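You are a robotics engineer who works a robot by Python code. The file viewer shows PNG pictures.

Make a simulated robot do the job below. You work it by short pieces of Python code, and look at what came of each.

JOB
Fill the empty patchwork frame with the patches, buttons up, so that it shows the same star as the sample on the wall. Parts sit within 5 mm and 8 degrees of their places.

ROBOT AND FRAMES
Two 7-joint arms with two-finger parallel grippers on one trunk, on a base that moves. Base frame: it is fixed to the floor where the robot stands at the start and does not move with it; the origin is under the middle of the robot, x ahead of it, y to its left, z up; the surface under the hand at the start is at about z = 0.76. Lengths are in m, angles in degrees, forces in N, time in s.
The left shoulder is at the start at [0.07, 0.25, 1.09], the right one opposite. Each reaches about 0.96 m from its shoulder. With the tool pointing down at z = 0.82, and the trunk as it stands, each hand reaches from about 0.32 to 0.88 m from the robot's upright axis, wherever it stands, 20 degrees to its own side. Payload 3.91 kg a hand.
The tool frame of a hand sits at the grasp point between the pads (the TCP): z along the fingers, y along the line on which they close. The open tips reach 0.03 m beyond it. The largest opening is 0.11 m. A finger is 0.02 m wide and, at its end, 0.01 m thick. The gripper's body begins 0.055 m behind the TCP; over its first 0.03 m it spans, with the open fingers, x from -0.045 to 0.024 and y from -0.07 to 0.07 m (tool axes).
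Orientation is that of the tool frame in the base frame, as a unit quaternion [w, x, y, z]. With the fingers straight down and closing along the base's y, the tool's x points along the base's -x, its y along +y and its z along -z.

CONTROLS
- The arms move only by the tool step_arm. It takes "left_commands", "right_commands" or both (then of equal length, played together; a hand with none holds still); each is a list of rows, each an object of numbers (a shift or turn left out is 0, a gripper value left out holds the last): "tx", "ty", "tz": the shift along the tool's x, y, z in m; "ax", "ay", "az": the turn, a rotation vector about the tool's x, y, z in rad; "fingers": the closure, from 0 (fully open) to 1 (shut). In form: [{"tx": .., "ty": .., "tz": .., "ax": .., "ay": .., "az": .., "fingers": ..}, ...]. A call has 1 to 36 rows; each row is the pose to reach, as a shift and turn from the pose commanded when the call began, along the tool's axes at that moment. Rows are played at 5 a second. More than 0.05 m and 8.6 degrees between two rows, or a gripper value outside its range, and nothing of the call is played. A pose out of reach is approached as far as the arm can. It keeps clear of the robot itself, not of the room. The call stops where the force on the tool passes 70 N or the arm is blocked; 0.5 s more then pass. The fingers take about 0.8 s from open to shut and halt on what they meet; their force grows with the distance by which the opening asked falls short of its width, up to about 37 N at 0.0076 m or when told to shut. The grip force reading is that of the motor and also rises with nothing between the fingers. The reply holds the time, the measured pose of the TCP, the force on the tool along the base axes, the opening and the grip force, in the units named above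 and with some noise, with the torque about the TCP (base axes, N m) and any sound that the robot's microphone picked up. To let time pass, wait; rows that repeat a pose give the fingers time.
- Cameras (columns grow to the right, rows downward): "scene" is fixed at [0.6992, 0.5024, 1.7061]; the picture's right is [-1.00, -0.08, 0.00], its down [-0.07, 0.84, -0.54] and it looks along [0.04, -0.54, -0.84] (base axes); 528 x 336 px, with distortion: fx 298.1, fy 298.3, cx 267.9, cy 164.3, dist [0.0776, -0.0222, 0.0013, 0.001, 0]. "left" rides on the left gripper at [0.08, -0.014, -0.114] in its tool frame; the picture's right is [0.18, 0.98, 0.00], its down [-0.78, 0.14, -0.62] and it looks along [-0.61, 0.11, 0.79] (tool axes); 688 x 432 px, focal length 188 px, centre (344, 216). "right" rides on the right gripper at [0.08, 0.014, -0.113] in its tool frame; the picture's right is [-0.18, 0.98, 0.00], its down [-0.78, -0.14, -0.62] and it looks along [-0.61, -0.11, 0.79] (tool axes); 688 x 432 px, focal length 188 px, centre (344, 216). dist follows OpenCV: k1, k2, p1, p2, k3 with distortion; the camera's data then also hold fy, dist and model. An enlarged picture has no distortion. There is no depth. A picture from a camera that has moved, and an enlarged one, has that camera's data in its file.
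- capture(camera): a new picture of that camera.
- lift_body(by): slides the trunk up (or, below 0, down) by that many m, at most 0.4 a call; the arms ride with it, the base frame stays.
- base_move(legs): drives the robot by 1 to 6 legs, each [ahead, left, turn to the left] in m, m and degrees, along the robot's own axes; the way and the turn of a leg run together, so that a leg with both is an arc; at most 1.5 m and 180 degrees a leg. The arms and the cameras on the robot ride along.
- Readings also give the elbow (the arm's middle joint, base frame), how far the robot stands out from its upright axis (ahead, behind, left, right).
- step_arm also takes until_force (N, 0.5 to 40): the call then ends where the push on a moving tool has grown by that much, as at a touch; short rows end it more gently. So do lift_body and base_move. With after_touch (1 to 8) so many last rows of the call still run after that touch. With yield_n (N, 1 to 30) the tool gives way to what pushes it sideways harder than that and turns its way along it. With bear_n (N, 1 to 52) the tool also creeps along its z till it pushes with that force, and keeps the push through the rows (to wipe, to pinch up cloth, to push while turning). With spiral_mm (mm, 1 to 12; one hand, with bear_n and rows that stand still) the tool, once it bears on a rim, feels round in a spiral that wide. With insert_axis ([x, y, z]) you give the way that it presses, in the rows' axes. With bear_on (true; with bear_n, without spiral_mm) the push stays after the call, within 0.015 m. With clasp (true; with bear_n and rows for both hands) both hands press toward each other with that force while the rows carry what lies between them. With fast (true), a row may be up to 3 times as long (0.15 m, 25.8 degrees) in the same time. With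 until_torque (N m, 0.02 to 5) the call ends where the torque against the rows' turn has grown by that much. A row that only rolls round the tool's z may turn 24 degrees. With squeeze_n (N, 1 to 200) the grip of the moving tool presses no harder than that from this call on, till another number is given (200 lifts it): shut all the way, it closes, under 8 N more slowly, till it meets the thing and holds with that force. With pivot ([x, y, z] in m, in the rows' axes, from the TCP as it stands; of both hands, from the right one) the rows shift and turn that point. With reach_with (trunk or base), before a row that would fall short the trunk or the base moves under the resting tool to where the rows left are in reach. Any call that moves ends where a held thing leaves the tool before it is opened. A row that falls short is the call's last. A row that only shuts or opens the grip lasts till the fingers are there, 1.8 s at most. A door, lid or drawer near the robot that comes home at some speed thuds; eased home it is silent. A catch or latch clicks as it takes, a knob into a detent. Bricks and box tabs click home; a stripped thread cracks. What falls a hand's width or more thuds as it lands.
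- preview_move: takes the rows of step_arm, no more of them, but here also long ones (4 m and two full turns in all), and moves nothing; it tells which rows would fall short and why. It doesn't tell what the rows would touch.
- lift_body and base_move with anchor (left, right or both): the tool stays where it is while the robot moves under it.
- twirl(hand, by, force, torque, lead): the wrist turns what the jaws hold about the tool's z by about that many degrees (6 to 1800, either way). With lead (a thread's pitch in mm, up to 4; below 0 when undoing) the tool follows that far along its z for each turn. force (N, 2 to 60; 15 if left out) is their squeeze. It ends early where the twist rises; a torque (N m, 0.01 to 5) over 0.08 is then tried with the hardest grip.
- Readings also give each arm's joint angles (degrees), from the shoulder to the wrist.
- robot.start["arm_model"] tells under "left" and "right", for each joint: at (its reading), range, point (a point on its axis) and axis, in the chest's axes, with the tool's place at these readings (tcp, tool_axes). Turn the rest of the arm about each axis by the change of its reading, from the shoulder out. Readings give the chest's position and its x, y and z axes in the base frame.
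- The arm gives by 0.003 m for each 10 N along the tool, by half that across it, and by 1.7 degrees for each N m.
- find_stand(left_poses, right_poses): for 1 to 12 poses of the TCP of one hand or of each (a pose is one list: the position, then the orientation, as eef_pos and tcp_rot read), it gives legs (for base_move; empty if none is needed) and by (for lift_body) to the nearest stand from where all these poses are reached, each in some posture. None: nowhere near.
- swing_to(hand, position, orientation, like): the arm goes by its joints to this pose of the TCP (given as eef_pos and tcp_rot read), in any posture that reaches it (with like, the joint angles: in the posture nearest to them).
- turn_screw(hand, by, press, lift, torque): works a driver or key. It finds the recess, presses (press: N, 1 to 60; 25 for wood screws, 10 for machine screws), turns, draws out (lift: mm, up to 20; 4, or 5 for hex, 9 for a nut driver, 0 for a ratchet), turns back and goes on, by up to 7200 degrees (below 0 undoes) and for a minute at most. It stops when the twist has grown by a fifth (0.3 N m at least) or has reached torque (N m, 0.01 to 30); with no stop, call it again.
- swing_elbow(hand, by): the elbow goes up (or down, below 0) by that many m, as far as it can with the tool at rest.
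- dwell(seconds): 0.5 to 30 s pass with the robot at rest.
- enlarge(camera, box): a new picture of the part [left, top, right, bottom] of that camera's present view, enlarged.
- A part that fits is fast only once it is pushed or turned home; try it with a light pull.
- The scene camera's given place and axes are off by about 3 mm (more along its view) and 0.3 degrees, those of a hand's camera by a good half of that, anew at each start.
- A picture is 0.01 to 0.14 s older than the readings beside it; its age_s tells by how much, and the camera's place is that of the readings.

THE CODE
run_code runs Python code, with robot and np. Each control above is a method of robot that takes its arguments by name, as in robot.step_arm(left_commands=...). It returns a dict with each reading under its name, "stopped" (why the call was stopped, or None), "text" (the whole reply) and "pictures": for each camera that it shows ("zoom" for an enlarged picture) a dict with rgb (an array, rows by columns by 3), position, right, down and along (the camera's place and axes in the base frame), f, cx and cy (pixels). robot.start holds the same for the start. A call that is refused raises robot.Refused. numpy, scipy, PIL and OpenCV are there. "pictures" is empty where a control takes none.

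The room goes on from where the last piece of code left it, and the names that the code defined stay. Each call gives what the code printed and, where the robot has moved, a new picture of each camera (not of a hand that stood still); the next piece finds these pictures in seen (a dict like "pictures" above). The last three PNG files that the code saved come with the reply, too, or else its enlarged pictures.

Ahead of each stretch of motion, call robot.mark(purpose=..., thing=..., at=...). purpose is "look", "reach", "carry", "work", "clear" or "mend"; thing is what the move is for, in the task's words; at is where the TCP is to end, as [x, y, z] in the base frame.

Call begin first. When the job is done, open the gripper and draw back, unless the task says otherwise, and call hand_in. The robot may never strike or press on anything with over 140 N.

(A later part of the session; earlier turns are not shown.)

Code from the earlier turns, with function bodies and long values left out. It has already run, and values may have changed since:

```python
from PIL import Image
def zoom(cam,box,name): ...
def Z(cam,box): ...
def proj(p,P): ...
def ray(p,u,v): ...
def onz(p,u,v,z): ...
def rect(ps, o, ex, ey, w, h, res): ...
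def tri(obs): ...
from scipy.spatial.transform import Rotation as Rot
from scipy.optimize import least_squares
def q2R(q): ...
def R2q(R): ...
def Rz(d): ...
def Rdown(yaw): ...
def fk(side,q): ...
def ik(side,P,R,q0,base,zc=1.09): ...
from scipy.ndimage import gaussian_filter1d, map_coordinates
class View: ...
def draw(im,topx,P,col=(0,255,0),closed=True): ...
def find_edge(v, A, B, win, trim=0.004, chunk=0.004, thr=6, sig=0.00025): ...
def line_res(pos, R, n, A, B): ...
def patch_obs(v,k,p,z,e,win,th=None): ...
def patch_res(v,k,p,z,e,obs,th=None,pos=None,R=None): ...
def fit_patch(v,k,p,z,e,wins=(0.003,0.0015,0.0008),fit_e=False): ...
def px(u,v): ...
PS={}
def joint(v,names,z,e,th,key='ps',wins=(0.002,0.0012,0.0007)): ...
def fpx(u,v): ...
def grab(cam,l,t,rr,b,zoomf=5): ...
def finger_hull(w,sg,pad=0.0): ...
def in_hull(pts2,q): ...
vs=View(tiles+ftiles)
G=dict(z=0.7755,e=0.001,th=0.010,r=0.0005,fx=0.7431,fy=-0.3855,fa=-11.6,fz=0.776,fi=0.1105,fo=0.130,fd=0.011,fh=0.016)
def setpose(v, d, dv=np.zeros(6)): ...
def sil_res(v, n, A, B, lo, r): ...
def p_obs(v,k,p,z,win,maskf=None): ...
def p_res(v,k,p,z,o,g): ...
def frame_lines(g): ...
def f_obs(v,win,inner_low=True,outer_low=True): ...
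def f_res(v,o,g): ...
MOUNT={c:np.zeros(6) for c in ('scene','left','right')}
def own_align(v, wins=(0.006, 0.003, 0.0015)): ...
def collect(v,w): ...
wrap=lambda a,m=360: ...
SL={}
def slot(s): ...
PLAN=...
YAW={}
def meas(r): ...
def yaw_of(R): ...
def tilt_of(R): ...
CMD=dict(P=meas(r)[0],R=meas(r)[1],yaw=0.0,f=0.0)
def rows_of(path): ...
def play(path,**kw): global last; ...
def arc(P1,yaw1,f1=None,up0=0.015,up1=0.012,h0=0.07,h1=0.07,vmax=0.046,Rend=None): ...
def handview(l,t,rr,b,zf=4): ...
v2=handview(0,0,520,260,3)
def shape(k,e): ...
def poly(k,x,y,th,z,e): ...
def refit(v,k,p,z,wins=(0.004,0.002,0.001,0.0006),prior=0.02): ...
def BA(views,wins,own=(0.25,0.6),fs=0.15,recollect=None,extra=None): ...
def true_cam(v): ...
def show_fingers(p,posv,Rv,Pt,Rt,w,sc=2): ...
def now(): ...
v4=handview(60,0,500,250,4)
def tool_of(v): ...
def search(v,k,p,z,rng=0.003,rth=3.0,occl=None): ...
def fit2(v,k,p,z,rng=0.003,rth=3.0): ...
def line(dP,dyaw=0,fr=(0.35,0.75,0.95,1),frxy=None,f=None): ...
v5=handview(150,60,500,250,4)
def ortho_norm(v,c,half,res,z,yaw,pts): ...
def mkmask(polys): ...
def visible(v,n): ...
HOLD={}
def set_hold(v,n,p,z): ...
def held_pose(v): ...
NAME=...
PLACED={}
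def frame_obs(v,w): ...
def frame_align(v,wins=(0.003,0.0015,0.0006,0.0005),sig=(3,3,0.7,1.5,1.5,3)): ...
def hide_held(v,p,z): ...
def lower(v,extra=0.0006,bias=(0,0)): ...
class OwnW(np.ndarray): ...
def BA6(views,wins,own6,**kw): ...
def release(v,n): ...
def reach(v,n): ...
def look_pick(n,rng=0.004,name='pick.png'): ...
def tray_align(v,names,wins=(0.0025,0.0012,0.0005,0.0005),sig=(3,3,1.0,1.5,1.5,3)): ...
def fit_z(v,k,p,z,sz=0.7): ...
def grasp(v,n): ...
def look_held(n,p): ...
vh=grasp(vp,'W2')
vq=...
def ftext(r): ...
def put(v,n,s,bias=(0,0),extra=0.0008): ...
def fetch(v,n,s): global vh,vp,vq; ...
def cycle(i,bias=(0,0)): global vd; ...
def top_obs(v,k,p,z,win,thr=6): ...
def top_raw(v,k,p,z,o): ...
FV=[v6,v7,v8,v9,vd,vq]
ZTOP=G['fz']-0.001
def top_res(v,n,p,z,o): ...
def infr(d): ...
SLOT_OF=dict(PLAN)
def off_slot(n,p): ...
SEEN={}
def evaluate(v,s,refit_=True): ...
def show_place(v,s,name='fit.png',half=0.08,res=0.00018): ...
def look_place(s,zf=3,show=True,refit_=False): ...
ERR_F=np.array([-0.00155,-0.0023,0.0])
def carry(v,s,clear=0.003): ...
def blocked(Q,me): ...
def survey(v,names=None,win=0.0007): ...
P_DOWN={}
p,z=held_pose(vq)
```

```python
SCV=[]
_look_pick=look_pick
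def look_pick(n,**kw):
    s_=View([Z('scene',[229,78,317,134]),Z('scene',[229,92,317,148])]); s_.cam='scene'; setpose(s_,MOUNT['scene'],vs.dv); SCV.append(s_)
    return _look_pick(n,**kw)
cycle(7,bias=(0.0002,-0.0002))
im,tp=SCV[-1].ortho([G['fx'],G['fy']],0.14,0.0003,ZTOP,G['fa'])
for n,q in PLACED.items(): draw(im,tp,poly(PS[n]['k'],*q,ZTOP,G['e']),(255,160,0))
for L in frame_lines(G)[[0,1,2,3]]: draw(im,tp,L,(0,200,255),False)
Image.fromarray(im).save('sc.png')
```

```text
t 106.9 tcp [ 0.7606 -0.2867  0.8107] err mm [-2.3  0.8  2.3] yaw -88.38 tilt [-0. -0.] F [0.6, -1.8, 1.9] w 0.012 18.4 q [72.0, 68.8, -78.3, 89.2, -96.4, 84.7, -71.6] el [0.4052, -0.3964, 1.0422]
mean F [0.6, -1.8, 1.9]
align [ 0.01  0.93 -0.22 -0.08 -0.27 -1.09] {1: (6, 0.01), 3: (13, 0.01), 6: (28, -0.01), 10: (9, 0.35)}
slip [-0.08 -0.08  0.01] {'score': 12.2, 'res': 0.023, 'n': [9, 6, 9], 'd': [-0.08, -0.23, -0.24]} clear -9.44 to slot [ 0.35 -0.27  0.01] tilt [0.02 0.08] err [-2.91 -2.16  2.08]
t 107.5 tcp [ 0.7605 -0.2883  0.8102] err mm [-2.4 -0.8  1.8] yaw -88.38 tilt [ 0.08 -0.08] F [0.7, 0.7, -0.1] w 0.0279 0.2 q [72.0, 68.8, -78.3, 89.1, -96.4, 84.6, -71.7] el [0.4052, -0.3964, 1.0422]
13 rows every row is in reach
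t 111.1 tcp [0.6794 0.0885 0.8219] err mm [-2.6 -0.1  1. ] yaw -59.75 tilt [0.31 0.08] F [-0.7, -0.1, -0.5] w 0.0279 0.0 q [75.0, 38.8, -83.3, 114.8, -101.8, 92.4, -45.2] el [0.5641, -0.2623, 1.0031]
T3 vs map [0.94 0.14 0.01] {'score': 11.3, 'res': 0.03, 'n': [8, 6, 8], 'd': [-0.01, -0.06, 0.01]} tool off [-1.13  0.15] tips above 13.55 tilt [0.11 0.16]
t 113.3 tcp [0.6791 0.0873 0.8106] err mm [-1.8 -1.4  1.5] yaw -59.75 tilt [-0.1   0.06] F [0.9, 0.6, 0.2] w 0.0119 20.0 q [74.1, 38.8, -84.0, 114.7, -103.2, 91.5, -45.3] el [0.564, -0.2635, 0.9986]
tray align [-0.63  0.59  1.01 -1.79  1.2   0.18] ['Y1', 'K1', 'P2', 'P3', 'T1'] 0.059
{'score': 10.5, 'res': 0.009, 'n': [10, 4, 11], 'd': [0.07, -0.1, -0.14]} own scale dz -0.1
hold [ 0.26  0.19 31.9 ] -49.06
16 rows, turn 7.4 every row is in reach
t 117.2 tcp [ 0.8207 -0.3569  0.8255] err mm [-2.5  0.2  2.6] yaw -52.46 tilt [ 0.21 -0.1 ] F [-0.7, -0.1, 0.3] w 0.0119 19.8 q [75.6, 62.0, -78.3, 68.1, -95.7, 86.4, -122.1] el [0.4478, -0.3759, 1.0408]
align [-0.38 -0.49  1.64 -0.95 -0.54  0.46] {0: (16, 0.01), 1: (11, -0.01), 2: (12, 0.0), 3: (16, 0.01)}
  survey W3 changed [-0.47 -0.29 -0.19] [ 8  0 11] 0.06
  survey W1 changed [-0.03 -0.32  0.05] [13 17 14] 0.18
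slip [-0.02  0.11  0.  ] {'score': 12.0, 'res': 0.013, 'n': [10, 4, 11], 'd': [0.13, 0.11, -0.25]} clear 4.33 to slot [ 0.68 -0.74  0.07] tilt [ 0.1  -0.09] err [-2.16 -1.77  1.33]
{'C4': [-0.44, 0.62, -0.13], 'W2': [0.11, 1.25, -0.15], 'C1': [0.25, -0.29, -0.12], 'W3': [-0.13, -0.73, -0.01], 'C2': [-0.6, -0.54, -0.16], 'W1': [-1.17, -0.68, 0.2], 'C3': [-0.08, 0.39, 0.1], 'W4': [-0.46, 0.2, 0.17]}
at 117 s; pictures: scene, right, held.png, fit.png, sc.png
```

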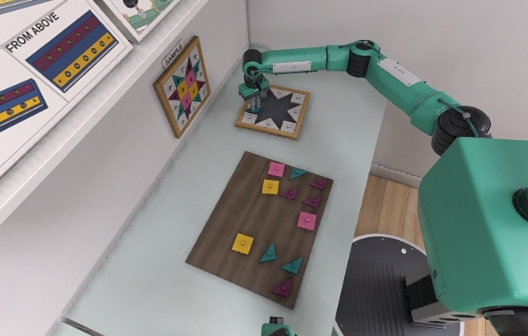

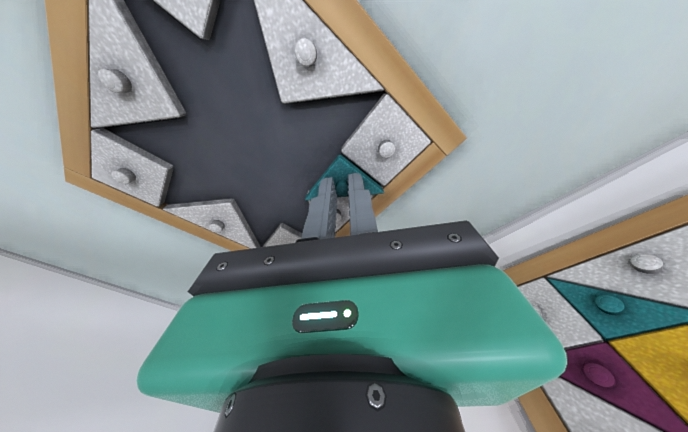

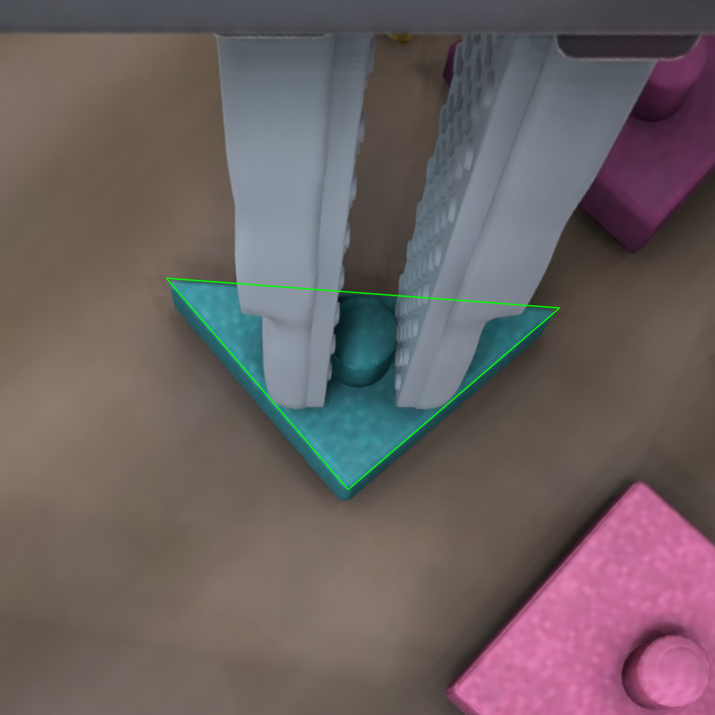

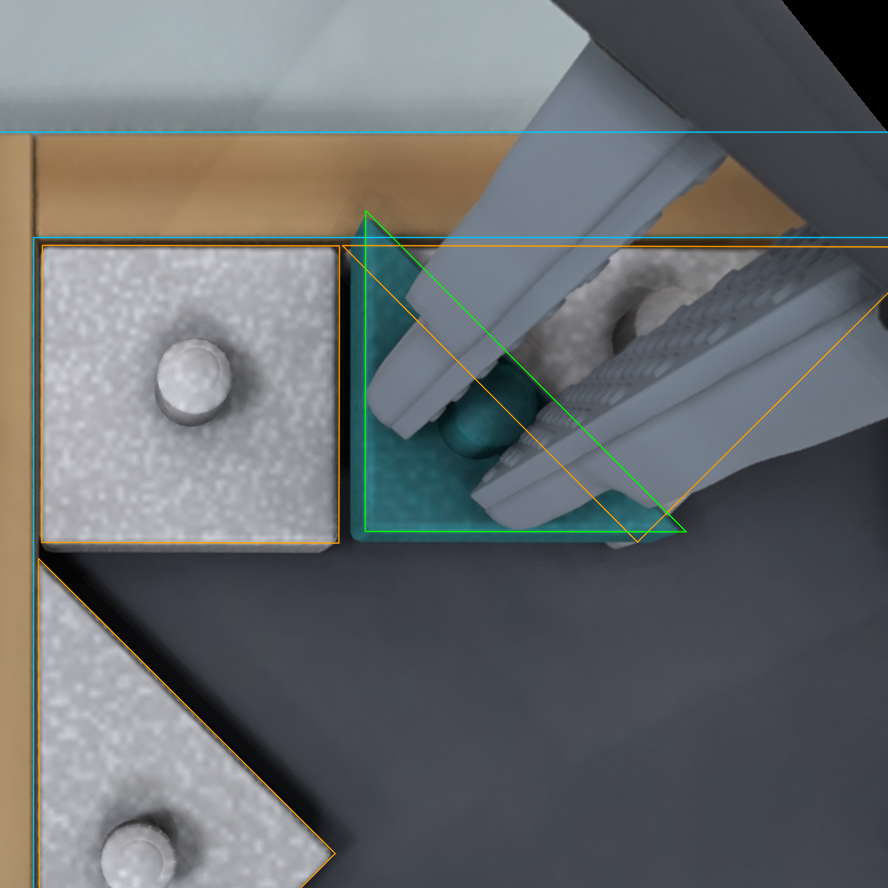

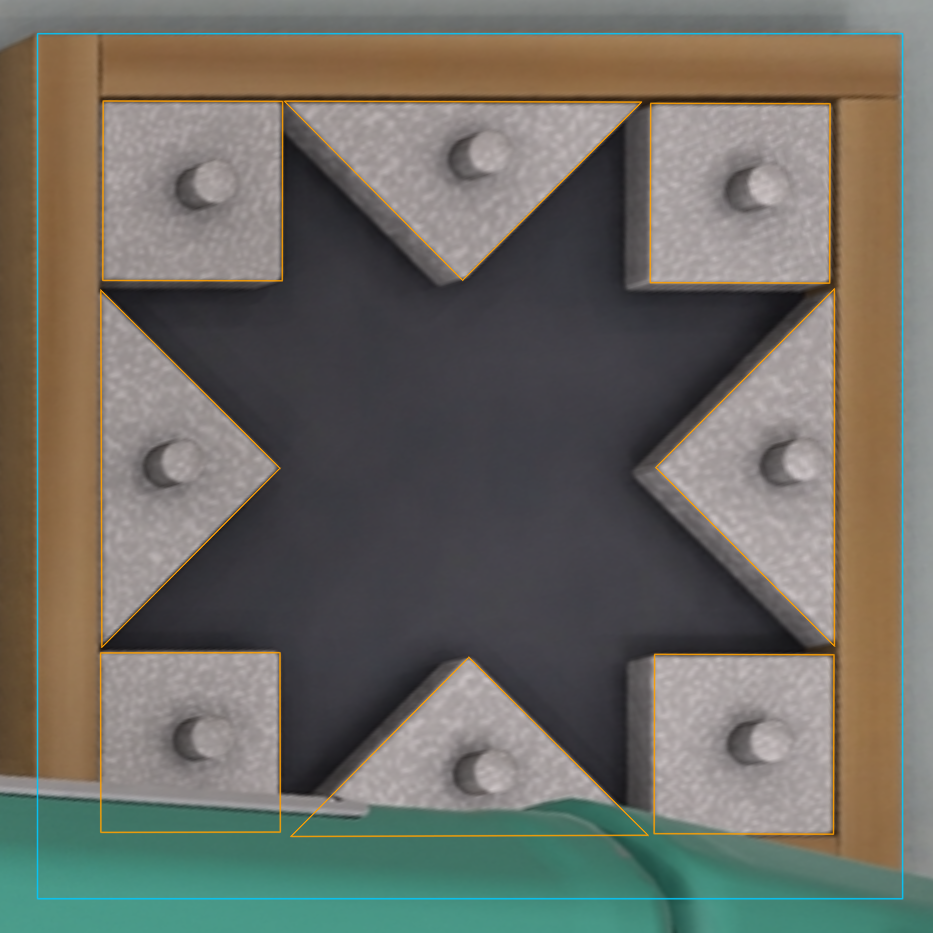

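```python
def sep(A,B):
    best=-1
    for P,Q in ((A,B),(B,A)):
        u=np.roll(P,-1,0)-P; nr=np.c_[u[:,1],-u[:,0]]; nr/=np.linalg.norm(nr,axis=1)[:,None]
        best=max(best,((Q[None]-P[:,None])*nr[:,None]).sum(2).min(1).max())
    return best*1000
def gaps(k,p,me=None):
    A=poly(k,*p,0,G['e'])[:,:2]; g={}
    for n,q in PLACED.items():
        if n!=me and np.linalg.norm(q[:2]-p[:2])<0.11: g[n]=sep(A,poly(PS[n]['k'],*q,0,G['e'])[:,:2])
    g['frame']=(G['fi']-abs((A-[G['fx'],G['fy']])@Rz(G['fa'])[:2,:2]).max())*1000
    return g
def near(g): return {n:round(float(x),2) for n,x in g.items() if x<4}
def plan_put(s):
    k,c,th=SL[s]; t=slot(s); Rf=Rz(G['fa'])[:2,:2]
    if k=='T':
        ax=np.argmax(abs(c)); out=np.zeros(2); out[ax]=np.sign(c[ax]); sd=np.sign(c)-out
        pre=-(out*0.924+sd*0.383)*2.4; want=out*0.4+sd*0.3
    else:
        out=np.sign(c); want=out*0.6; pre=np.zeros(2)
        taken=[SLOT_OF[n] for n in PLACED if SLOT_OF[n].startswith('mid')]; cs=[tuple(np.sign(SL[q][1])) for q in taken]
        for ax in (0,1):
            o=out.copy(); o[ax]*=-1
            if tuple(o) not in cs: pre[ax]=-out[ax]*1.2
            else: want[ax]=0
    def cost(d,g0): 
        g=gaps(k,t+[*(Rf@d*.001),0]); return np.r_[[3*max(0,g0-x) for x in g.values()],(d-want)*0.7]
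    g0=0.6 if k=='T' else (0.6 if (pre!=0).all() else 0.9 if (pre!=0).any() else 2.0)
    d=least_squares(cost,want+0.01,args=(g0,),diff_step=None,x_scale=1).x
    fin=t+[*(Rf@d*.001),0]; ins=t+[*(Rf@(d+pre)*.001),0]
    print('final',d.round(2),near(gaps(k,fin)),'| insert',near(gaps(k,ins)))
    return fin,ins
DRIFT=np.array([0.0003,-0.0004])
def lower(v,extra=0.0008,bias=(0,0)):
    s=SLOT_OF[HOLD['n']]; fin,ins=plan_put(s); v.fin=fin
    a=ins[:2]-v.p[:2]+DRIFT+bias; b=fin[:2]-v.p[:2]+DRIFT+bias; dz=ZTOP-v.z-extra
    P0=CMD['P'].copy(); R1=Rz(v.dd[2])@CMD['R']
    prof=[(0,0.05),(0,0.25),(0,0.55),(0.45,0.78),(1,0.88),(1,1),(1,1)] if np.linalg.norm(a-b)>1e-4 else [(0,0.04),(0,0.2),(0,0.55),(0,0.85),(0,1),(0,1)]
    return play([(P0+[*(a+(b-a)*u),dz*w],R1,1.0) for u,w in prof],until_force=7)
def put(v,n,s,bias=(0,0),extra=0.0008):
    r=lower(v,extra,np.array(bias))
    if r['stopped']: return None
    w=look_place(s,show=False); d=w.p-v.fin
    w.ok=(w.z-ZTOP)<0.0012 and np.linalg.norm(d[:2])<0.0014 and abs(w.dd[2])<1.2
    print('down: off final',infr(d),'gaps',near(gaps(HOLD['k'],w.p)))
    im,tp=w.ortho(slot(s)[:2],0.075,0.0002,ZTOP,G['fa']); draw(im,tp,poly(HOLD['k'],*w.p,w.z,G['e'])); Image.fromarray(im).save('down.png')
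    return w
def carry(v,s,clear=0.003):
    Pt,Rt=tool_of(v); p,z=held_pose(v); fin,t=plan_put(s)
    d=wrap(t[2]-p[2],90 if HOLD['k']=='S' else 360)
    if HOLD['n']=='P1' and d>0: d-=360
    off=Rz(d)@Rt@HOLD['P']; Pe=np.array([t[0],t[1],G['fz']+clear+G['th']])-off
    path=arc(Pe-ERR_F,CMD['yaw']+d,1.0,Rend=Rz(d)@CMD['R'],up0=0.016,up1=0.016,h0=0.05,h1=0.05)
    path.append(path[-1])
    pv=robot.preview_move(right_commands=rows_of(path))['text']; print(len(path),'rows, turn',round(d,1),pv)
    assert 'every row' in pv
    robot.mark(purpose='carry',thing=NAME[HOLD['n'][0]],at=[float(Pe[0]),float(Pe[1]),float(Pe[2]-clear-G['fd'])])
    return play(path)
ERR_F=np.array([-0.0022,-0.0021,0.0003])
def look_pick(n,**kw):
    s_=View([Z('scene',[229,78,317,134]),Z('scene',[229,92,317,148])]); s_.cam='scene'; setpose(s_,MOUNT['scene'],vs.dv); SCV.append(s_)
    return _look_pick(n,name='/tmp/pick.png',**kw)
# the purple patch with the big turn is taken from the roomier place
PLAN[9]=('P4','purple_top'); PLAN[11]=('P2','purple_right'); SLOT_OF=dict(PLAN)
for n,s in (PLAN[9],PLAN[11]):
    d=wrap(slot(s)[2]-PS[n]['p'][2]); pl=float(np.clip(-56+d/2,-135,-38)); YAW[n]=(pl-d,pl); print(n,YAW[n])
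cycle(8)
```

```text
P4 (np.float64(-128.4861712256685), -38.0)
P2 (np.float64(-61.30490320360093), -50.69509679639907)
final [-0.01  0.3 ] {'W2': 0.57, 'C1': 0.58, 'frame': 2.03} | insert {'W2': 1.49, 'C1': 1.5}
t 118.8 tcp [ 0.8219 -0.3594  0.8107] err mm [-2.4 -1.5  2.9] yaw -52.46 tilt [ 0.21 -0.1 ] F [-1.0, 1.4, 3.7] w 0.0119 20.2 q [74.4, 61.4, -78.4, 66.8, -95.8, 85.0, -122.7] el [0.4481, -0.369, 1.0376]
align [-0.5   0.42  1.28  0.35  0.46 -0.63] {0: (13, 0.0), 1: (11, -0.01), 2: (11, 0.01), 3: (10, -0.01)}
slip [-0.05 -0.28 -0.17] {'score': 12.9, 'res': 0.016, 'n': [10, 4, 11], 'd': [0.1, -0.43, -0.42]} clear -9.52 to slot [-0.34  0.82  0.09] tilt [ 0.12 -0.09] err [-2.16 -2.5   2.58]
down: off final [ 0.5  -1.04] gaps {'W2': -0.46, 'C1': 1.68, 'frame': 1.49}
t 119.8 tcp [ 0.8217 -0.3596  0.8103] err mm [-2.6 -1.7  2.5] yaw -52.46 tilt [ 0.31 -0.15] F [-0.2, 0.5, -0.1] w 0.0279 0.2 q [74.4, 61.5, -78.4, 67.0, -95.8, 85.1, -122.6] el [0.4481, -0.369, 1.0376]
14 rows every row is in reach
t 123.8 tcp [0.6583 0.0171 0.8214] err mm [-0.9 -1.2  1. ] yaw -128.46 tilt [0.05 0.15] F [-1.1, -0.7, 0.6] w 0.0279 0.0 q [70.9, 50.0, -80.1, 120.8, -103.1, 92.0, 18.0] el [0.5106, -0.3236, 1.0047]
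P4 vs map [ 1.17 -0.41 -0.01] {'score': 9.1, 'res': 0.014, 'n': [8, 13, 11], 'd': [-0.08, -0.01, -0.01]} tool off [1.47 0.58] tips above 12.03 tilt [0.2  0.13]
t 125.8 tcp [0.6583 0.0185 0.8117] err mm [-2.4 -0.4  1.6] yaw -128.41 tilt [-0.15  0.05] F [0.5, -0.1, 2.1] w 0.0119 20.4 q [70.0, 49.8, -80.6, 120.6, -104.5, 91.2, 18.0] el [0.5061, -0.3221, 1.0]
tray align [-0.08  0.68  0.35 -0.15  1.13 -1.09] ['Y2', 'K1', 'K2', 'P2', 'T4'] 0.045
{'score': 9.6, 'res': 0.026, 'n': [3, 4, 11], 'd': [-0.08, -0.16, 0.08]} own scale dz 0.52
hold [-0.44  0.11 32.51] 25.96
final [0.4  0.04] {'C4': 0.58, 'W2': 1.74, 'T3': 1.56, 'frame': 1.62} | insert {'C4': 1.5, 'W2': 2.66, 'T3': 2.48, 'frame': 3.84}
17 rows, turn 91.2 every row is in reach
t 130.4 tcp [ 0.805  -0.4278  0.8237] err mm [-2.1 -0.2  0.5] yaw -37.45 tilt [ 0.11 -0.04] F [-0.1, -0.1, -0.7] w 0.0119 19.9 q [74.4, 64.1, -76.2, 60.7, -95.8, 86.3, -146.7] el [0.4321, -0.3794, 1.0434]
align [-0.35  0.08  0.98 -1.74 -0.53  0.02] {0: (26, 0.01), 1: (20, 0.01), 2: (7, -0.0)}
  survey W2 changed [0.85 0.56 0.03] [ 0 16] 0.17
  survey C2 changed [-0.61  0.38  0.17] [ 0  1 10 10] 0.02
  survey T3 changed [ 0.4  -0.02 -0.07] [10  3 10] 0.04
slip [-0.06  0.12 -0.35] {'score': 9.1, 'res': 0.096, 'n': [3, 4, 11], 'd': [0.09, -0.03, 0.15]} clear 2.73 to slot [ 0.86 -2.03  0.07] tilt [-0.01  0.21] err [-1.38 -1.19  0.03]
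{'C4': [-0.49, 0.57, -0.12], 'W2': [0.83, 1.97, -0.12], 'C1': [0.26, -0.15, -0.11], 'W3': [-0.19, -0.85, 0.07], 'C2': [-1.27, -0.29, 0.01], 'W1': [-1.17, -0.68, 0.2], 'C3': [-0.08, 0.39, 0.1], 'W4': [-0.64, 0.27, 0.24], 'T3': [0.89, -0.68, -0.16]}
at 130 s; pictures: scene, right, pick.png, held.png, fit.png
```

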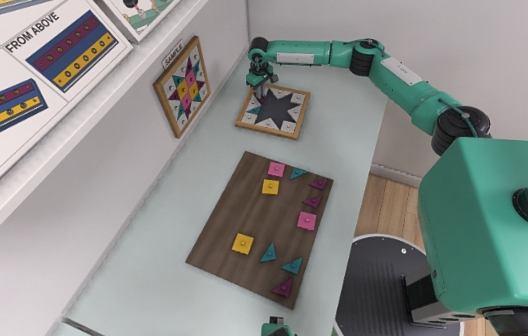

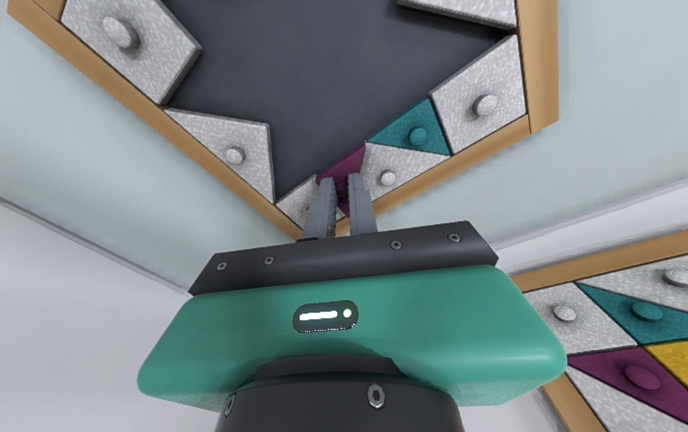

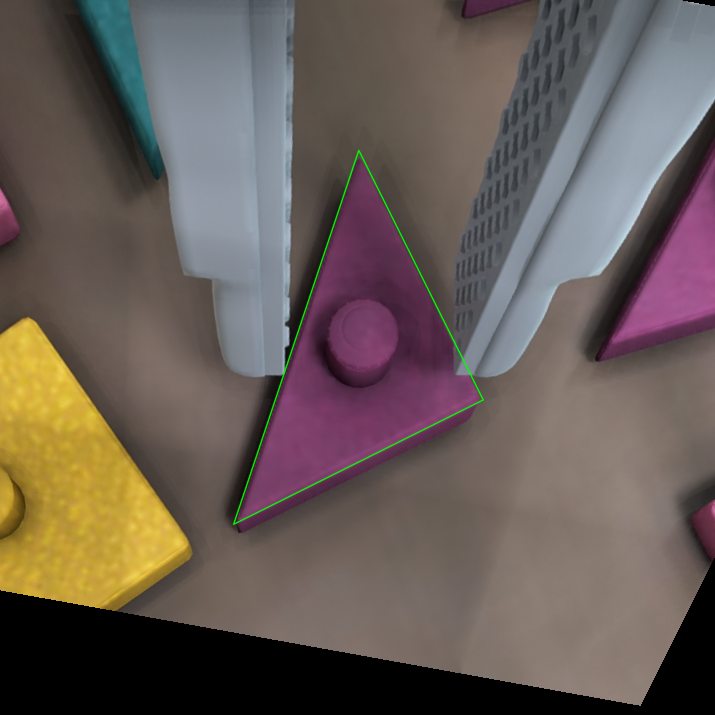

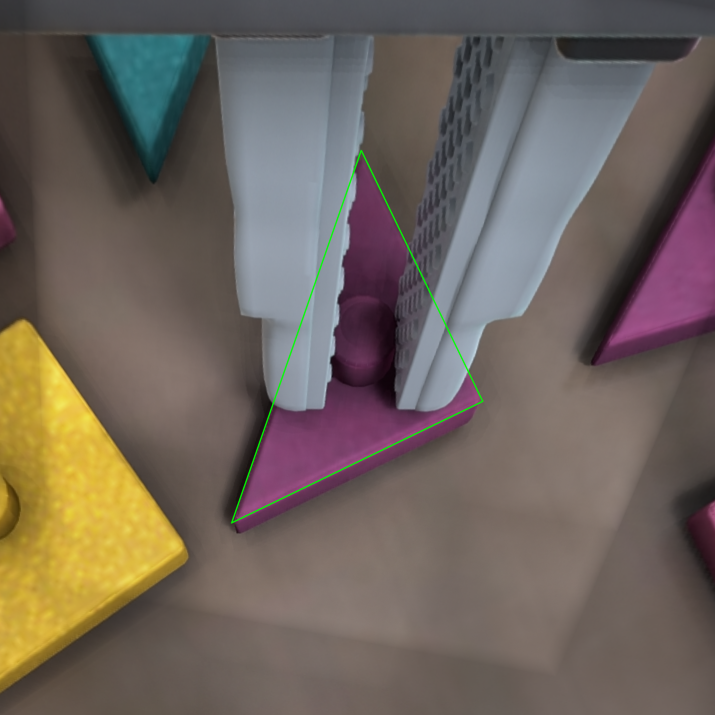

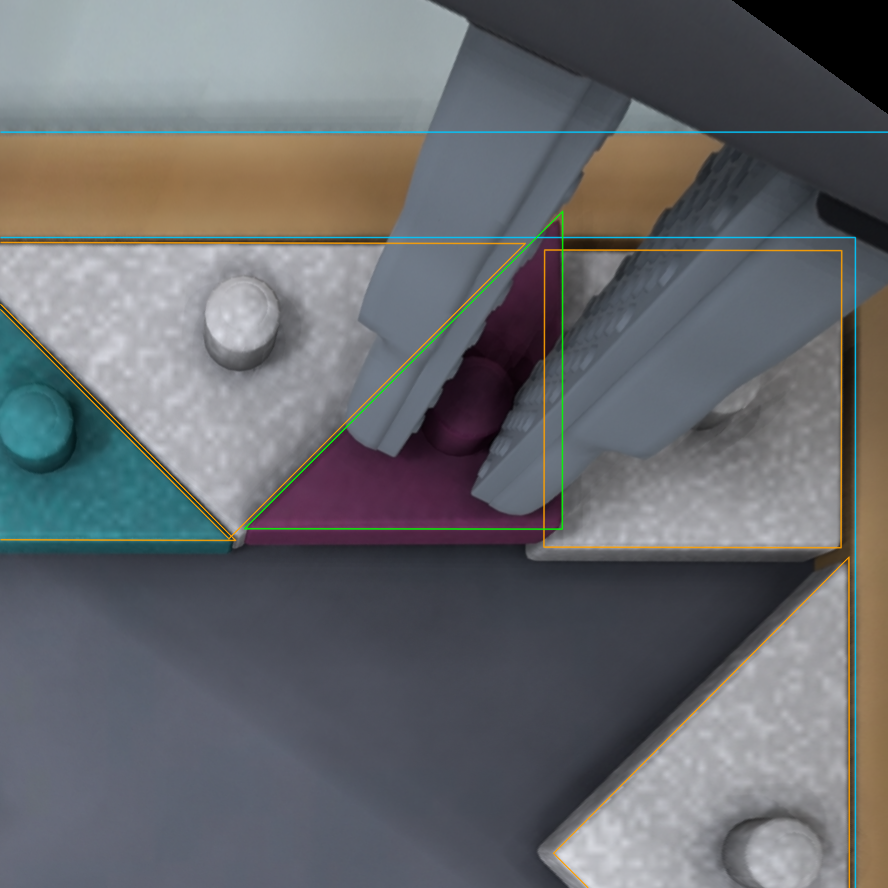

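```python
def first_edge(v,A,B,win,trim=0.005,chunk=0.005):
    L=np.linalg.norm(B-A); u=(B-A)/L; nr=np.array([u[1],-u[0],0])
    nc=max(1,int((L-2*trim)/chunk)); ss=np.linspace(trim,L-trim,nc*12).reshape(nc,12)
    st=0.0001; m=int((win+0.001)/st); dd=np.arange(-m,m+1)*st
    im=v.sample(A+ss[...,None,None]*u+dd[:,None]*nr).mean(1); res=[]
    for i in range(nc):
        if np.isnan(im[i]).any(): continue
        g=np.linalg.norm(gaussian_filter1d(im[i],2,axis=0,order=1),axis=1)*10; ins=np.linalg.norm(im[i,:10].mean(0))
        dep=np.linalg.norm(im[i]-im[i,:10].mean(0),axis=1)
        pk=[j for j in range(10,2*m-9) if g[j]>=g[j-1] and g[j]>g[j+1] and g[j]>0.33*ins and dep[j+5]>0.2*ins and np.linalg.norm(im[i,j+3])<ins*1.05]
        if not pk: continue
        j=pk[0]; o=0.5*(g[j-1]-g[j+1])/(g[j-1]-2*g[j]+g[j+1]-1e-9)
        res.append((A+ss[i].mean()*u+(dd[j]+o*st)*nr,g[j]))
    return res
def survey(v,names=None,win=0.0018,verbose=False):
    for n in (names or list(PLACED)):
        p=PLACED[n]; k=PS[n]['k']; V=poly(k,*p,ZTOP,G['e']+0.0002); o=[]
        for i in range(len(V)):
            A,B=V[i],V[(i+1)%len(V)]; u=(B-A)/np.linalg.norm(B-A); ta=((v.pos-A)@np.array([u[1],-u[0],0]))/(v.pos[2]-ZTOP)
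            if min((A-v.pos)@v.R[:,2],(B-v.pos)@v.R[:,2])<0.04: continue
            for P,g in first_edge(v,A,B,win):
                if v.cam!='scene' and np.linalg.norm(P-v.pos)>0.26: continue
                d=P-v.pos; Q=v.pos+d*((ZTOP+0.005-v.pos[2])/d[2])
                if np.linalg.norm(Q[:2]-p[:2])<0.0095: continue
                o.append((i,ta,*v.norm(P),g))
        o=np.array(o).reshape(-1,5)
        if len(o): o=o[visible(v,o[:,2:4])]
        if len(o)<6: continue
        s=least_squares(lambda d:np.r_[top_res(v,n,p+d*[.001,.001,1],ZTOP,o),d*[0.25,0.25,0.6]],np.zeros(3),loss='soft_l1',f_scale=0.1)
        PLACED[n]=p+s.x*[.001,.001,1]
        if verbose or abs(s.x).max()>0.3: print('  survey',n,'changed',s.x.round(2),np.bincount(o[:,0].astype(int)),round(float(np.median(abs(s.fun))),2))
p,z=held_pose(vq); hide_held(vq,p,z); survey(vq); survey(vq,verbose=True); vq.hide=None
print({n:off_slot(n,p) for n,p in PLACED.items()})
print({n:near(gaps(PS[n]['k'],PLACED[n],n)) for n in ('W2','T3')})
show_place(vq,'big_top',half=(0.135,0.09),res=0.00018)
fin,ins=plan_put('purple_top')
```

```text
survey C4 changed [-0.25 -0.45 -0.18] [0 8 6 2] 0.03
  survey W2 changed [-0.18 -1.68  0.15] [ 0 15 13] 0.04
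  survey C1 changed [ 0.21  0.99 -0.  ] [8 8 8 8] 0.18
  survey C2 changed [-0.93  0.25  0.52] [3 1 8 8] 0.15
  survey W4 changed [-1.03  0.84 -0.02] [9 1] 0.03
  survey C4 changed [-0.02 -0.   -0.03] [0 8 6 1] 0.02
  survey W2 changed [ 0.01 -0.    0.02] [ 0 14 13] 0.04
  survey C1 changed [ 0.02  0.07 -0.  ] [8 8 8 8] 0.16
  survey W3 changed [-0.  0.  0.] [13 19 13] 0.07
  survey C2 changed [-0.03  0.02  0.01] [3 0 8 8] 0.1
  survey W4 changed [-0.    0.03 -0.04] [8 1] 0.01
  survey T3 changed [-0.01  0.    0.05] [ 8 12  8] 0.15
{'C4': [-0.66, 0.08, -0.33], 'W2': [1.0, 0.28, 0.05], 'C1': [0.27, 0.94, -0.11], 'W3': [-0.21, -0.89, 0.08], 'C2': [-2.28, -0.22, 0.54], 'W1': [-1.17, -0.68, 0.2], 'C3': [-0.08, 0.39, 0.1], 'W4': [-1.82, 0.92, 0.18], 'T3': [0.69, -0.51, 0.01]}
{'W2': {'C4': 2.85, 'C1': 2.67, 'T3': 0.83, 'frame': 0.12}, 'T3': {'W2': 0.83, 'C1': 2.62, 'frame': 1.33}}
final [ 0.4 -0.3] {'C4': 0.7, 'W2': 2.03, 'T3': 2.11, 'frame': 1.62} | insert {'C4': 1.61, 'W2': 2.94, 'T3': 3.03, 'frame': 3.84}
at 130 s; pictures: fit.png
```

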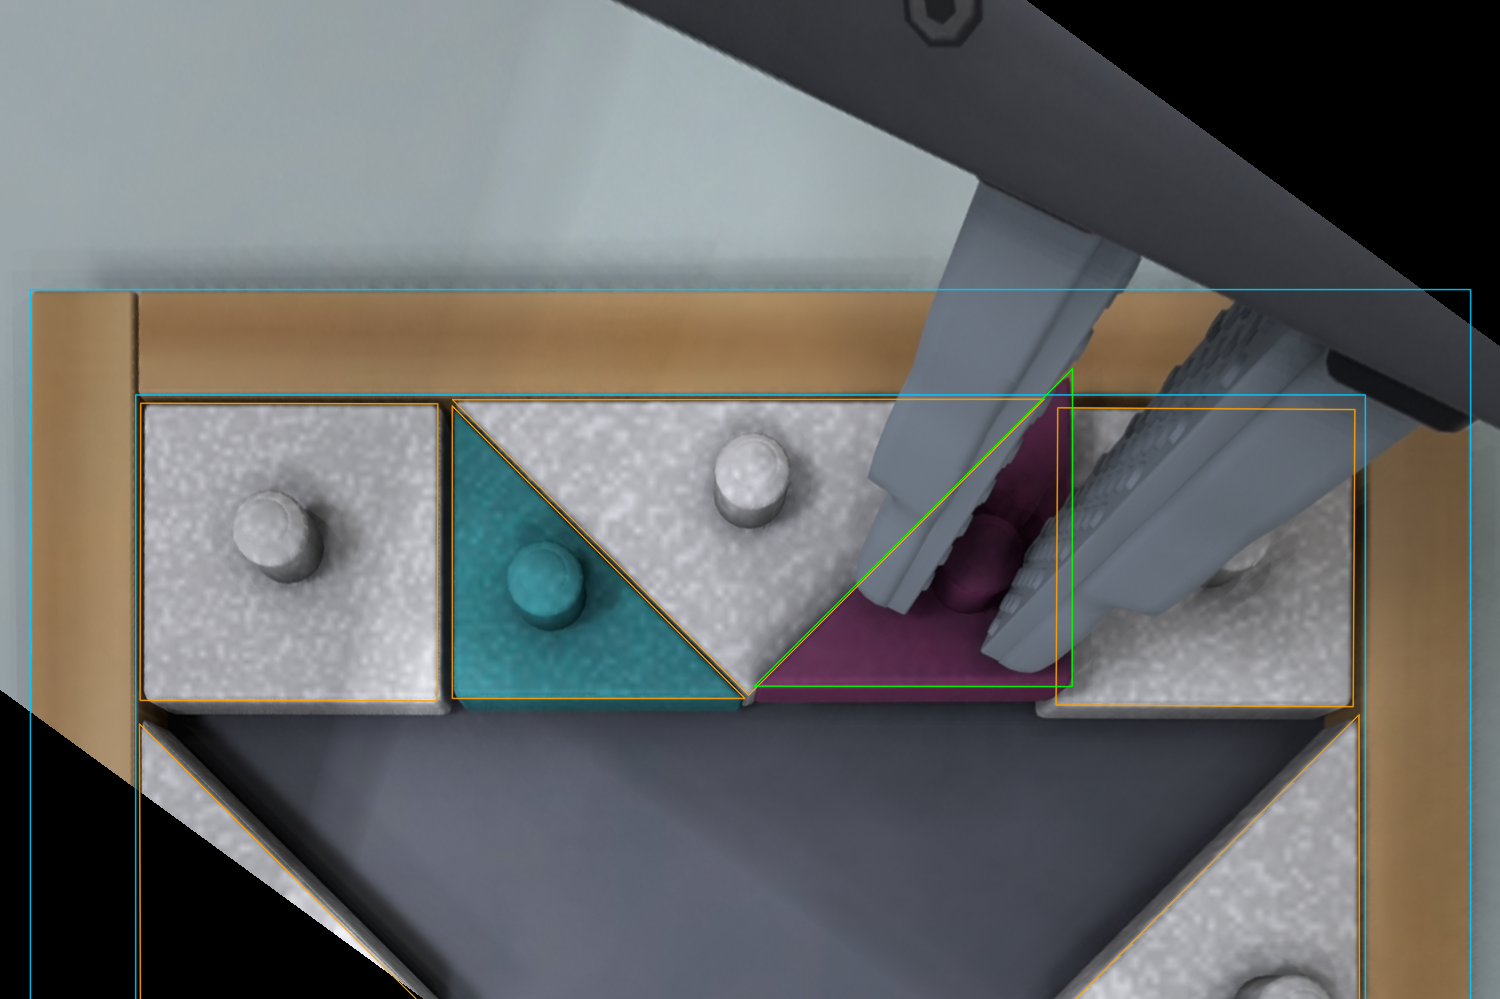

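```python
rows={}
for v in (v2,v4,v5,vh):
    for n in v.O:
        k=PS[n]['k']; V=poly(k,*PS[n]['p'],G['z'],G['e'])
        for i in range(len(V)):
            A,B=V[i],V[(i+1)%len(V)]; u=(B-A)/np.linalg.norm(B-A); nr=np.array([u[1],-u[0],0]); ta=((v.pos-A)@nr)/(v.pos[2]-G['z'])
            if min((A-v.pos)@v.R[:,2],(B-v.pos)@v.R[:,2])<0.04: continue
            q=[((P-A)@nr)*1000 for P,g in first_edge(v,A,B,0.0018) if visible(v,v.norm(P))[0]]
            if len(q)>3: rows.setdefault(n[0].replace('C','W'),[]).append((round(float(ta),2),round(float(np.median(q)),2)))
for c in rows: print(c,sorted(rows[c]))
# seated white patches: silhouettes of free edges in several hover views
def free_fit(v,n,z):
    k=PS[n]['k']; o=p_obs(v,k,PLACED[n],z,0.0009)
    if not len(o): return None
    V=poly(k,*PLACED[n],z,G['e']); rr=p_res(v,k,PLACED[n],z,o,G); out={}
    for i in np.unique(o[:,0]).astype(int):
        A,B=V[i],V[(i+1)%len(V)]; u=(B-A)/np.linalg.norm(B-A); nr=np.array([u[1],-u[0],0]); m=o[:,0]==i
        if m.sum()>3 and (o[m,1][0]==0 or not blocked(((A+B)/2+0.005*nr)[None],n)[0]): out[int(i)]=(round(float(((v.pos-A)@nr)/(v.pos[2]-z)),2),round(float(np.median(rr[m])),2))
    return out
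PLACED['C2']=slot('corner_BR')+[*(Rz(G['fa'])[:2,:2]@[-0.0008,-0.0005]),180]
PLACED['W4']=slot('big_left')+[*(Rz(G['fa'])[:2,:2]@[-0.0006,0.0003]),0.2]
PLACED['C1']=slot('corner_TL')+[*(Rz(G['fa'])[:2,:2]@[0.00025,0.0]),180]
for j,v in list(enumerate(FV))[-5:]:
    print(j,v.pos.round(3),{n:free_fit(v,n,ZTOP) for n in ('C1','C2','W3','W4','W1','C3')})
```

```text
W [(-0.55, -0.3), (-0.44, -0.25), (-0.41, -0.31), (-0.38, -0.35), (-0.38, -0.3), (-0.36, -0.29), (-0.35, -0.31), (-0.34, -0.25), (-0.33, -0.12), (-0.32, -0.23), (-0.29, -0.19), (-0.26, -0.11), (-0.07, -0.85), (-0.06, 0.1), (-0.04, -0.0), (0.07, 0.08), (0.07, 0.1), (0.12, 0.02), (0.16, 0.05), (0.19, 0.14), (0.22, 0.1), (0.24, 0.07), (0.31, 0.19), (0.35, 0.17)]
Y [(-1.08, -0.61), (-0.99, -0.61), (-0.88, -0.47), (-0.8, -0.43), (-0.72, -0.53), (-0.71, -0.42), (-0.68, -0.42), (-0.29, -0.16), (-0.07, -0.03), (0.32, 0.27), (0.38, -0.81), (0.39, 0.34), (0.46, -0.86), (0.51, -0.84)]
K [(-1.22, -0.69), (-1.02, -0.55), (-0.82, -0.5), (-0.74, -0.44), (-0.68, -0.47), (-0.31, -0.29), (-0.3, -0.25), (-0.06, -0.88), (-0.05, 0.04), (0.36, -0.24), (0.65, 0.58)]
P [(-1.08, -0.59), (-0.07, -0.89), (-0.01, -0.77), (0.1, -0.83), (0.14, -0.76), (0.27, -0.92), (0.42, 0.43), (0.49, 0.44)]
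T [(-0.98, -0.49), (0.12, 0.02), (0.18, -0.82), (0.34, -0.89), (0.4, 0.4), (0.77, -0.72)]
13 [ 0.773 -0.211  0.939] {'C1': {1: (0.38, -0.01), 2: (-0.73, 0.47), 3: (-0.71, 0.26)}, 'C2': None, 'W3': None, 'W4': {0: (-0.53, 0.04), 2: (-0.5, 0.47)}, 'W1': {0: (0.99, -0.37), 1: (-0.67, 0.08)}, 'C3': {1: (-0.66, 0.16), 2: (-0.72, 0.06), 3: (0.32, 0.23)}}
14 [ 0.773 -0.21   0.925] {'C1': {1: (0.41, -0.03), 2: (-0.8, 0.63), 3: (-0.77, 0.34)}, 'C2': None, 'W3': None, 'W4': {0: (-0.58, 0.63), 2: (-0.55, 0.23)}, 'W1': {1: (-0.73, 0.34)}, 'C3': {1: (-0.72, 0.36), 2: (-0.8, 0.18), 3: (0.35, 0.12)}}
15 [ 0.785 -0.287  0.939] {'C1': {0: (-0.06, -0.01), 1: (0.2, 0.16), 2: (-0.28, 0.31), 3: (-0.54, 0.05)}, 'C2': {0: (0.97, -0.13), 1: (-0.83, 0.88), 2: (-1.3, 0.46), 3: (0.49, -0.44)}, 'W3': {0: (0.59, -0.18), 1: (-1.31, 0.65), 2: (0.79, -0.43)}, 'W4': {0: (-0.09, 0.27), 1: (-0.06, 0.06), 2: (-0.3, 0.12)}, 'W1': {0: (0.79, -0.33), 1: (-0.83, 0.5), 2: (-0.09, 0.25)}, 'C3': {2: (-0.27, -0.06), 3: (0.49, 0.02)}}
16 [ 0.786 -0.288  0.925] {'C1': {0: (-0.07, 0.02), 1: (0.21, 0.2), 2: (-0.29, 0.28), 3: (-0.58, 0.07)}, 'C2': {0: (1.05, -0.18), 1: (-0.91, 0.98), 2: (-1.42, 0.51), 3: (0.55, -0.49)}, 'W3': {0: (0.63, -0.19), 1: (-1.42, 0.76), 2: (0.87, -0.53)}, 'W4': {0: (-0.08, 0.22), 1: (-0.07, 0.06), 2: (-0.32, 0.14)}, 'W1': {0: (0.87, -0.44), 1: (-0.92, 0.59), 2: (-0.08, 0.2)}, 'C3': {}}
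17 [ 0.752 -0.368  0.938] {'C1': {0: (-0.6, 0.61), 1: (0.31, 0.08), 3: (-0.64, 0.16)}, 'C2': {0: (0.44, 0.45), 2: (-0.78, -0.19), 3: (0.4, -0.44)}, 'W3': {0: (0.28, 0.2), 1: (-0.78, 0.1), 2: (0.35, 0.08)}, 'W4': {0: (0.22, -0.12)}, 'W1': None, 'C3': None}
at 130 s; pictures: none, as the robot has not moved
```

```python
def sil_obs(v,n,win,z=None):
    z=ZTOP if z is None else z; k=PS[n]['k']; o=p_obs(v,k,PLACED[n],z,win)
    if not len(o): return o
    V=poly(k,*PLACED[n],z,G['e']); i=o[:,0].astype(int); u=V[(i+1)%len(V)]-V[i]; u/=np.linalg.norm(u,axis=1)[:,None]
    M=(V[i]+V[(i+1)%len(V)])/2; nr=np.c_[u[:,1],-u[:,0],u[:,2]]; ta=((v.pos-M)*nr).sum(1)/(v.pos[2]-z)
    bl=blocked(M+0.005*nr,n)
    return o[((ta<-0.08)|(~bl&(ta>0.15)))&(np.linalg.norm(M-v.pos,axis=1)<0.27)]
use={13:['C1','C3','W1'],14:['C1','C3','W1'],15:['C1','C2','C3','W3','W1','W4'],16:['C1','C2','C3','W3','W1','W4'],17:['C2','W3','C1']}
nm=['C1','C2','C3','W1','W3','W4']; zt=ZTOP; ee=G['e']
base={j:(FV[j].pos.copy(),FV[j].R.copy()) for j in use}; x=np.zeros(2+18+30)
for w in (0.0011,0.0006,0.0005):
    O={(j,n):sil_obs(FV[j],n,w,zt) for j in use for n in use[j]}; O={k:o for k,o in O.items() if len(o)}
    P0={n:PLACED[n].copy() for n in nm}; x[2:20]=0
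    def f(x):
        out=[]; g=dict(G); g['e']=G['e']+x[1]*.001
        for a,j in enumerate(use):
            d=x[20+6*a:26+6*a]; v=FV[j]; v.pos=base[j][0]+d[:3]*.001; v.R=Rot.from_rotvec(d[3:]*.001).as_matrix()@base[j][1]
            out+=[f_res(v,v.F,G),d*0.1]
        for (j,n),o in O.items():
            i=nm.index(n); out.append(p_res(FV[j],PS[n]['k'],P0[n]+x[2+3*i:5+3*i]*[.001,.001,1],ZTOP+x[0]*.001,o,g))
        return np.concatenate(out+[x[2:20]*0.05])
    s=least_squares(f,x,loss='cauchy',f_scale=0.12,max_nfev=15); x=s.x; f(x); zt=ZTOP+x[0]*.001
    for i,n in enumerate(nm): PLACED[n]=P0[n]+x[2+3*i:5+3*i]*[.001,.001,1]
    print(x[:2].round(2),np.median(abs(s.fun)).round(3),{n:off_slot(n,PLACED[n]) for n in nm})
print(x[20:].reshape(5,6).round(2), (zt-G['fz'])*1000)
```

```text
[0.9  0.01] 0.025 {'C1': [-0.17, 0.06, -0.08], 'C2': [-0.85, 0.29, -0.04], 'C3': [0.3, 0.97, -0.07], 'W1': [-0.84, -0.5, -0.03], 'W3': [-0.29, -0.4, 0.06], 'W4': [-0.39, 0.39, 0.05]}
[0.92 0.01] 0.026 {'C1': [-0.18, 0.06, -0.09], 'C2': [-0.87, 0.32, -0.05], 'C3': [0.3, 0.99, -0.07], 'W1': [-0.83, -0.49, -0.03], 'W3': [-0.31, -0.39, 0.05], 'W4': [-0.41, 0.39, 0.05]}
[0.92 0.01] 0.025 {'C1': [-0.18, 0.06, -0.09], 'C2': [-0.87, 0.32, -0.05], 'C3': [0.3, 0.99, -0.07], 'W1': [-0.83, -0.49, -0.03], 'W3': [-0.31, -0.39, 0.05], 'W4': [-0.42, 0.39, 0.05]}
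[[-0.41  0.24 -0.09 -1.33 -1.35  0.33]
 [-0.33 -0.14  0.02  0.87 -1.4   0.29]
 [-0.1   0.21 -0.04 -0.72 -0.46  0.01]
 [-0.01  0.12 -0.05 -0.41 -0.15 -0.06]
 [-0.21 -0.16  0.01  0.42 -0.74  0.25]] -0.08317003032509707
at 130 s; pictures: none, as the robot has not moved
```

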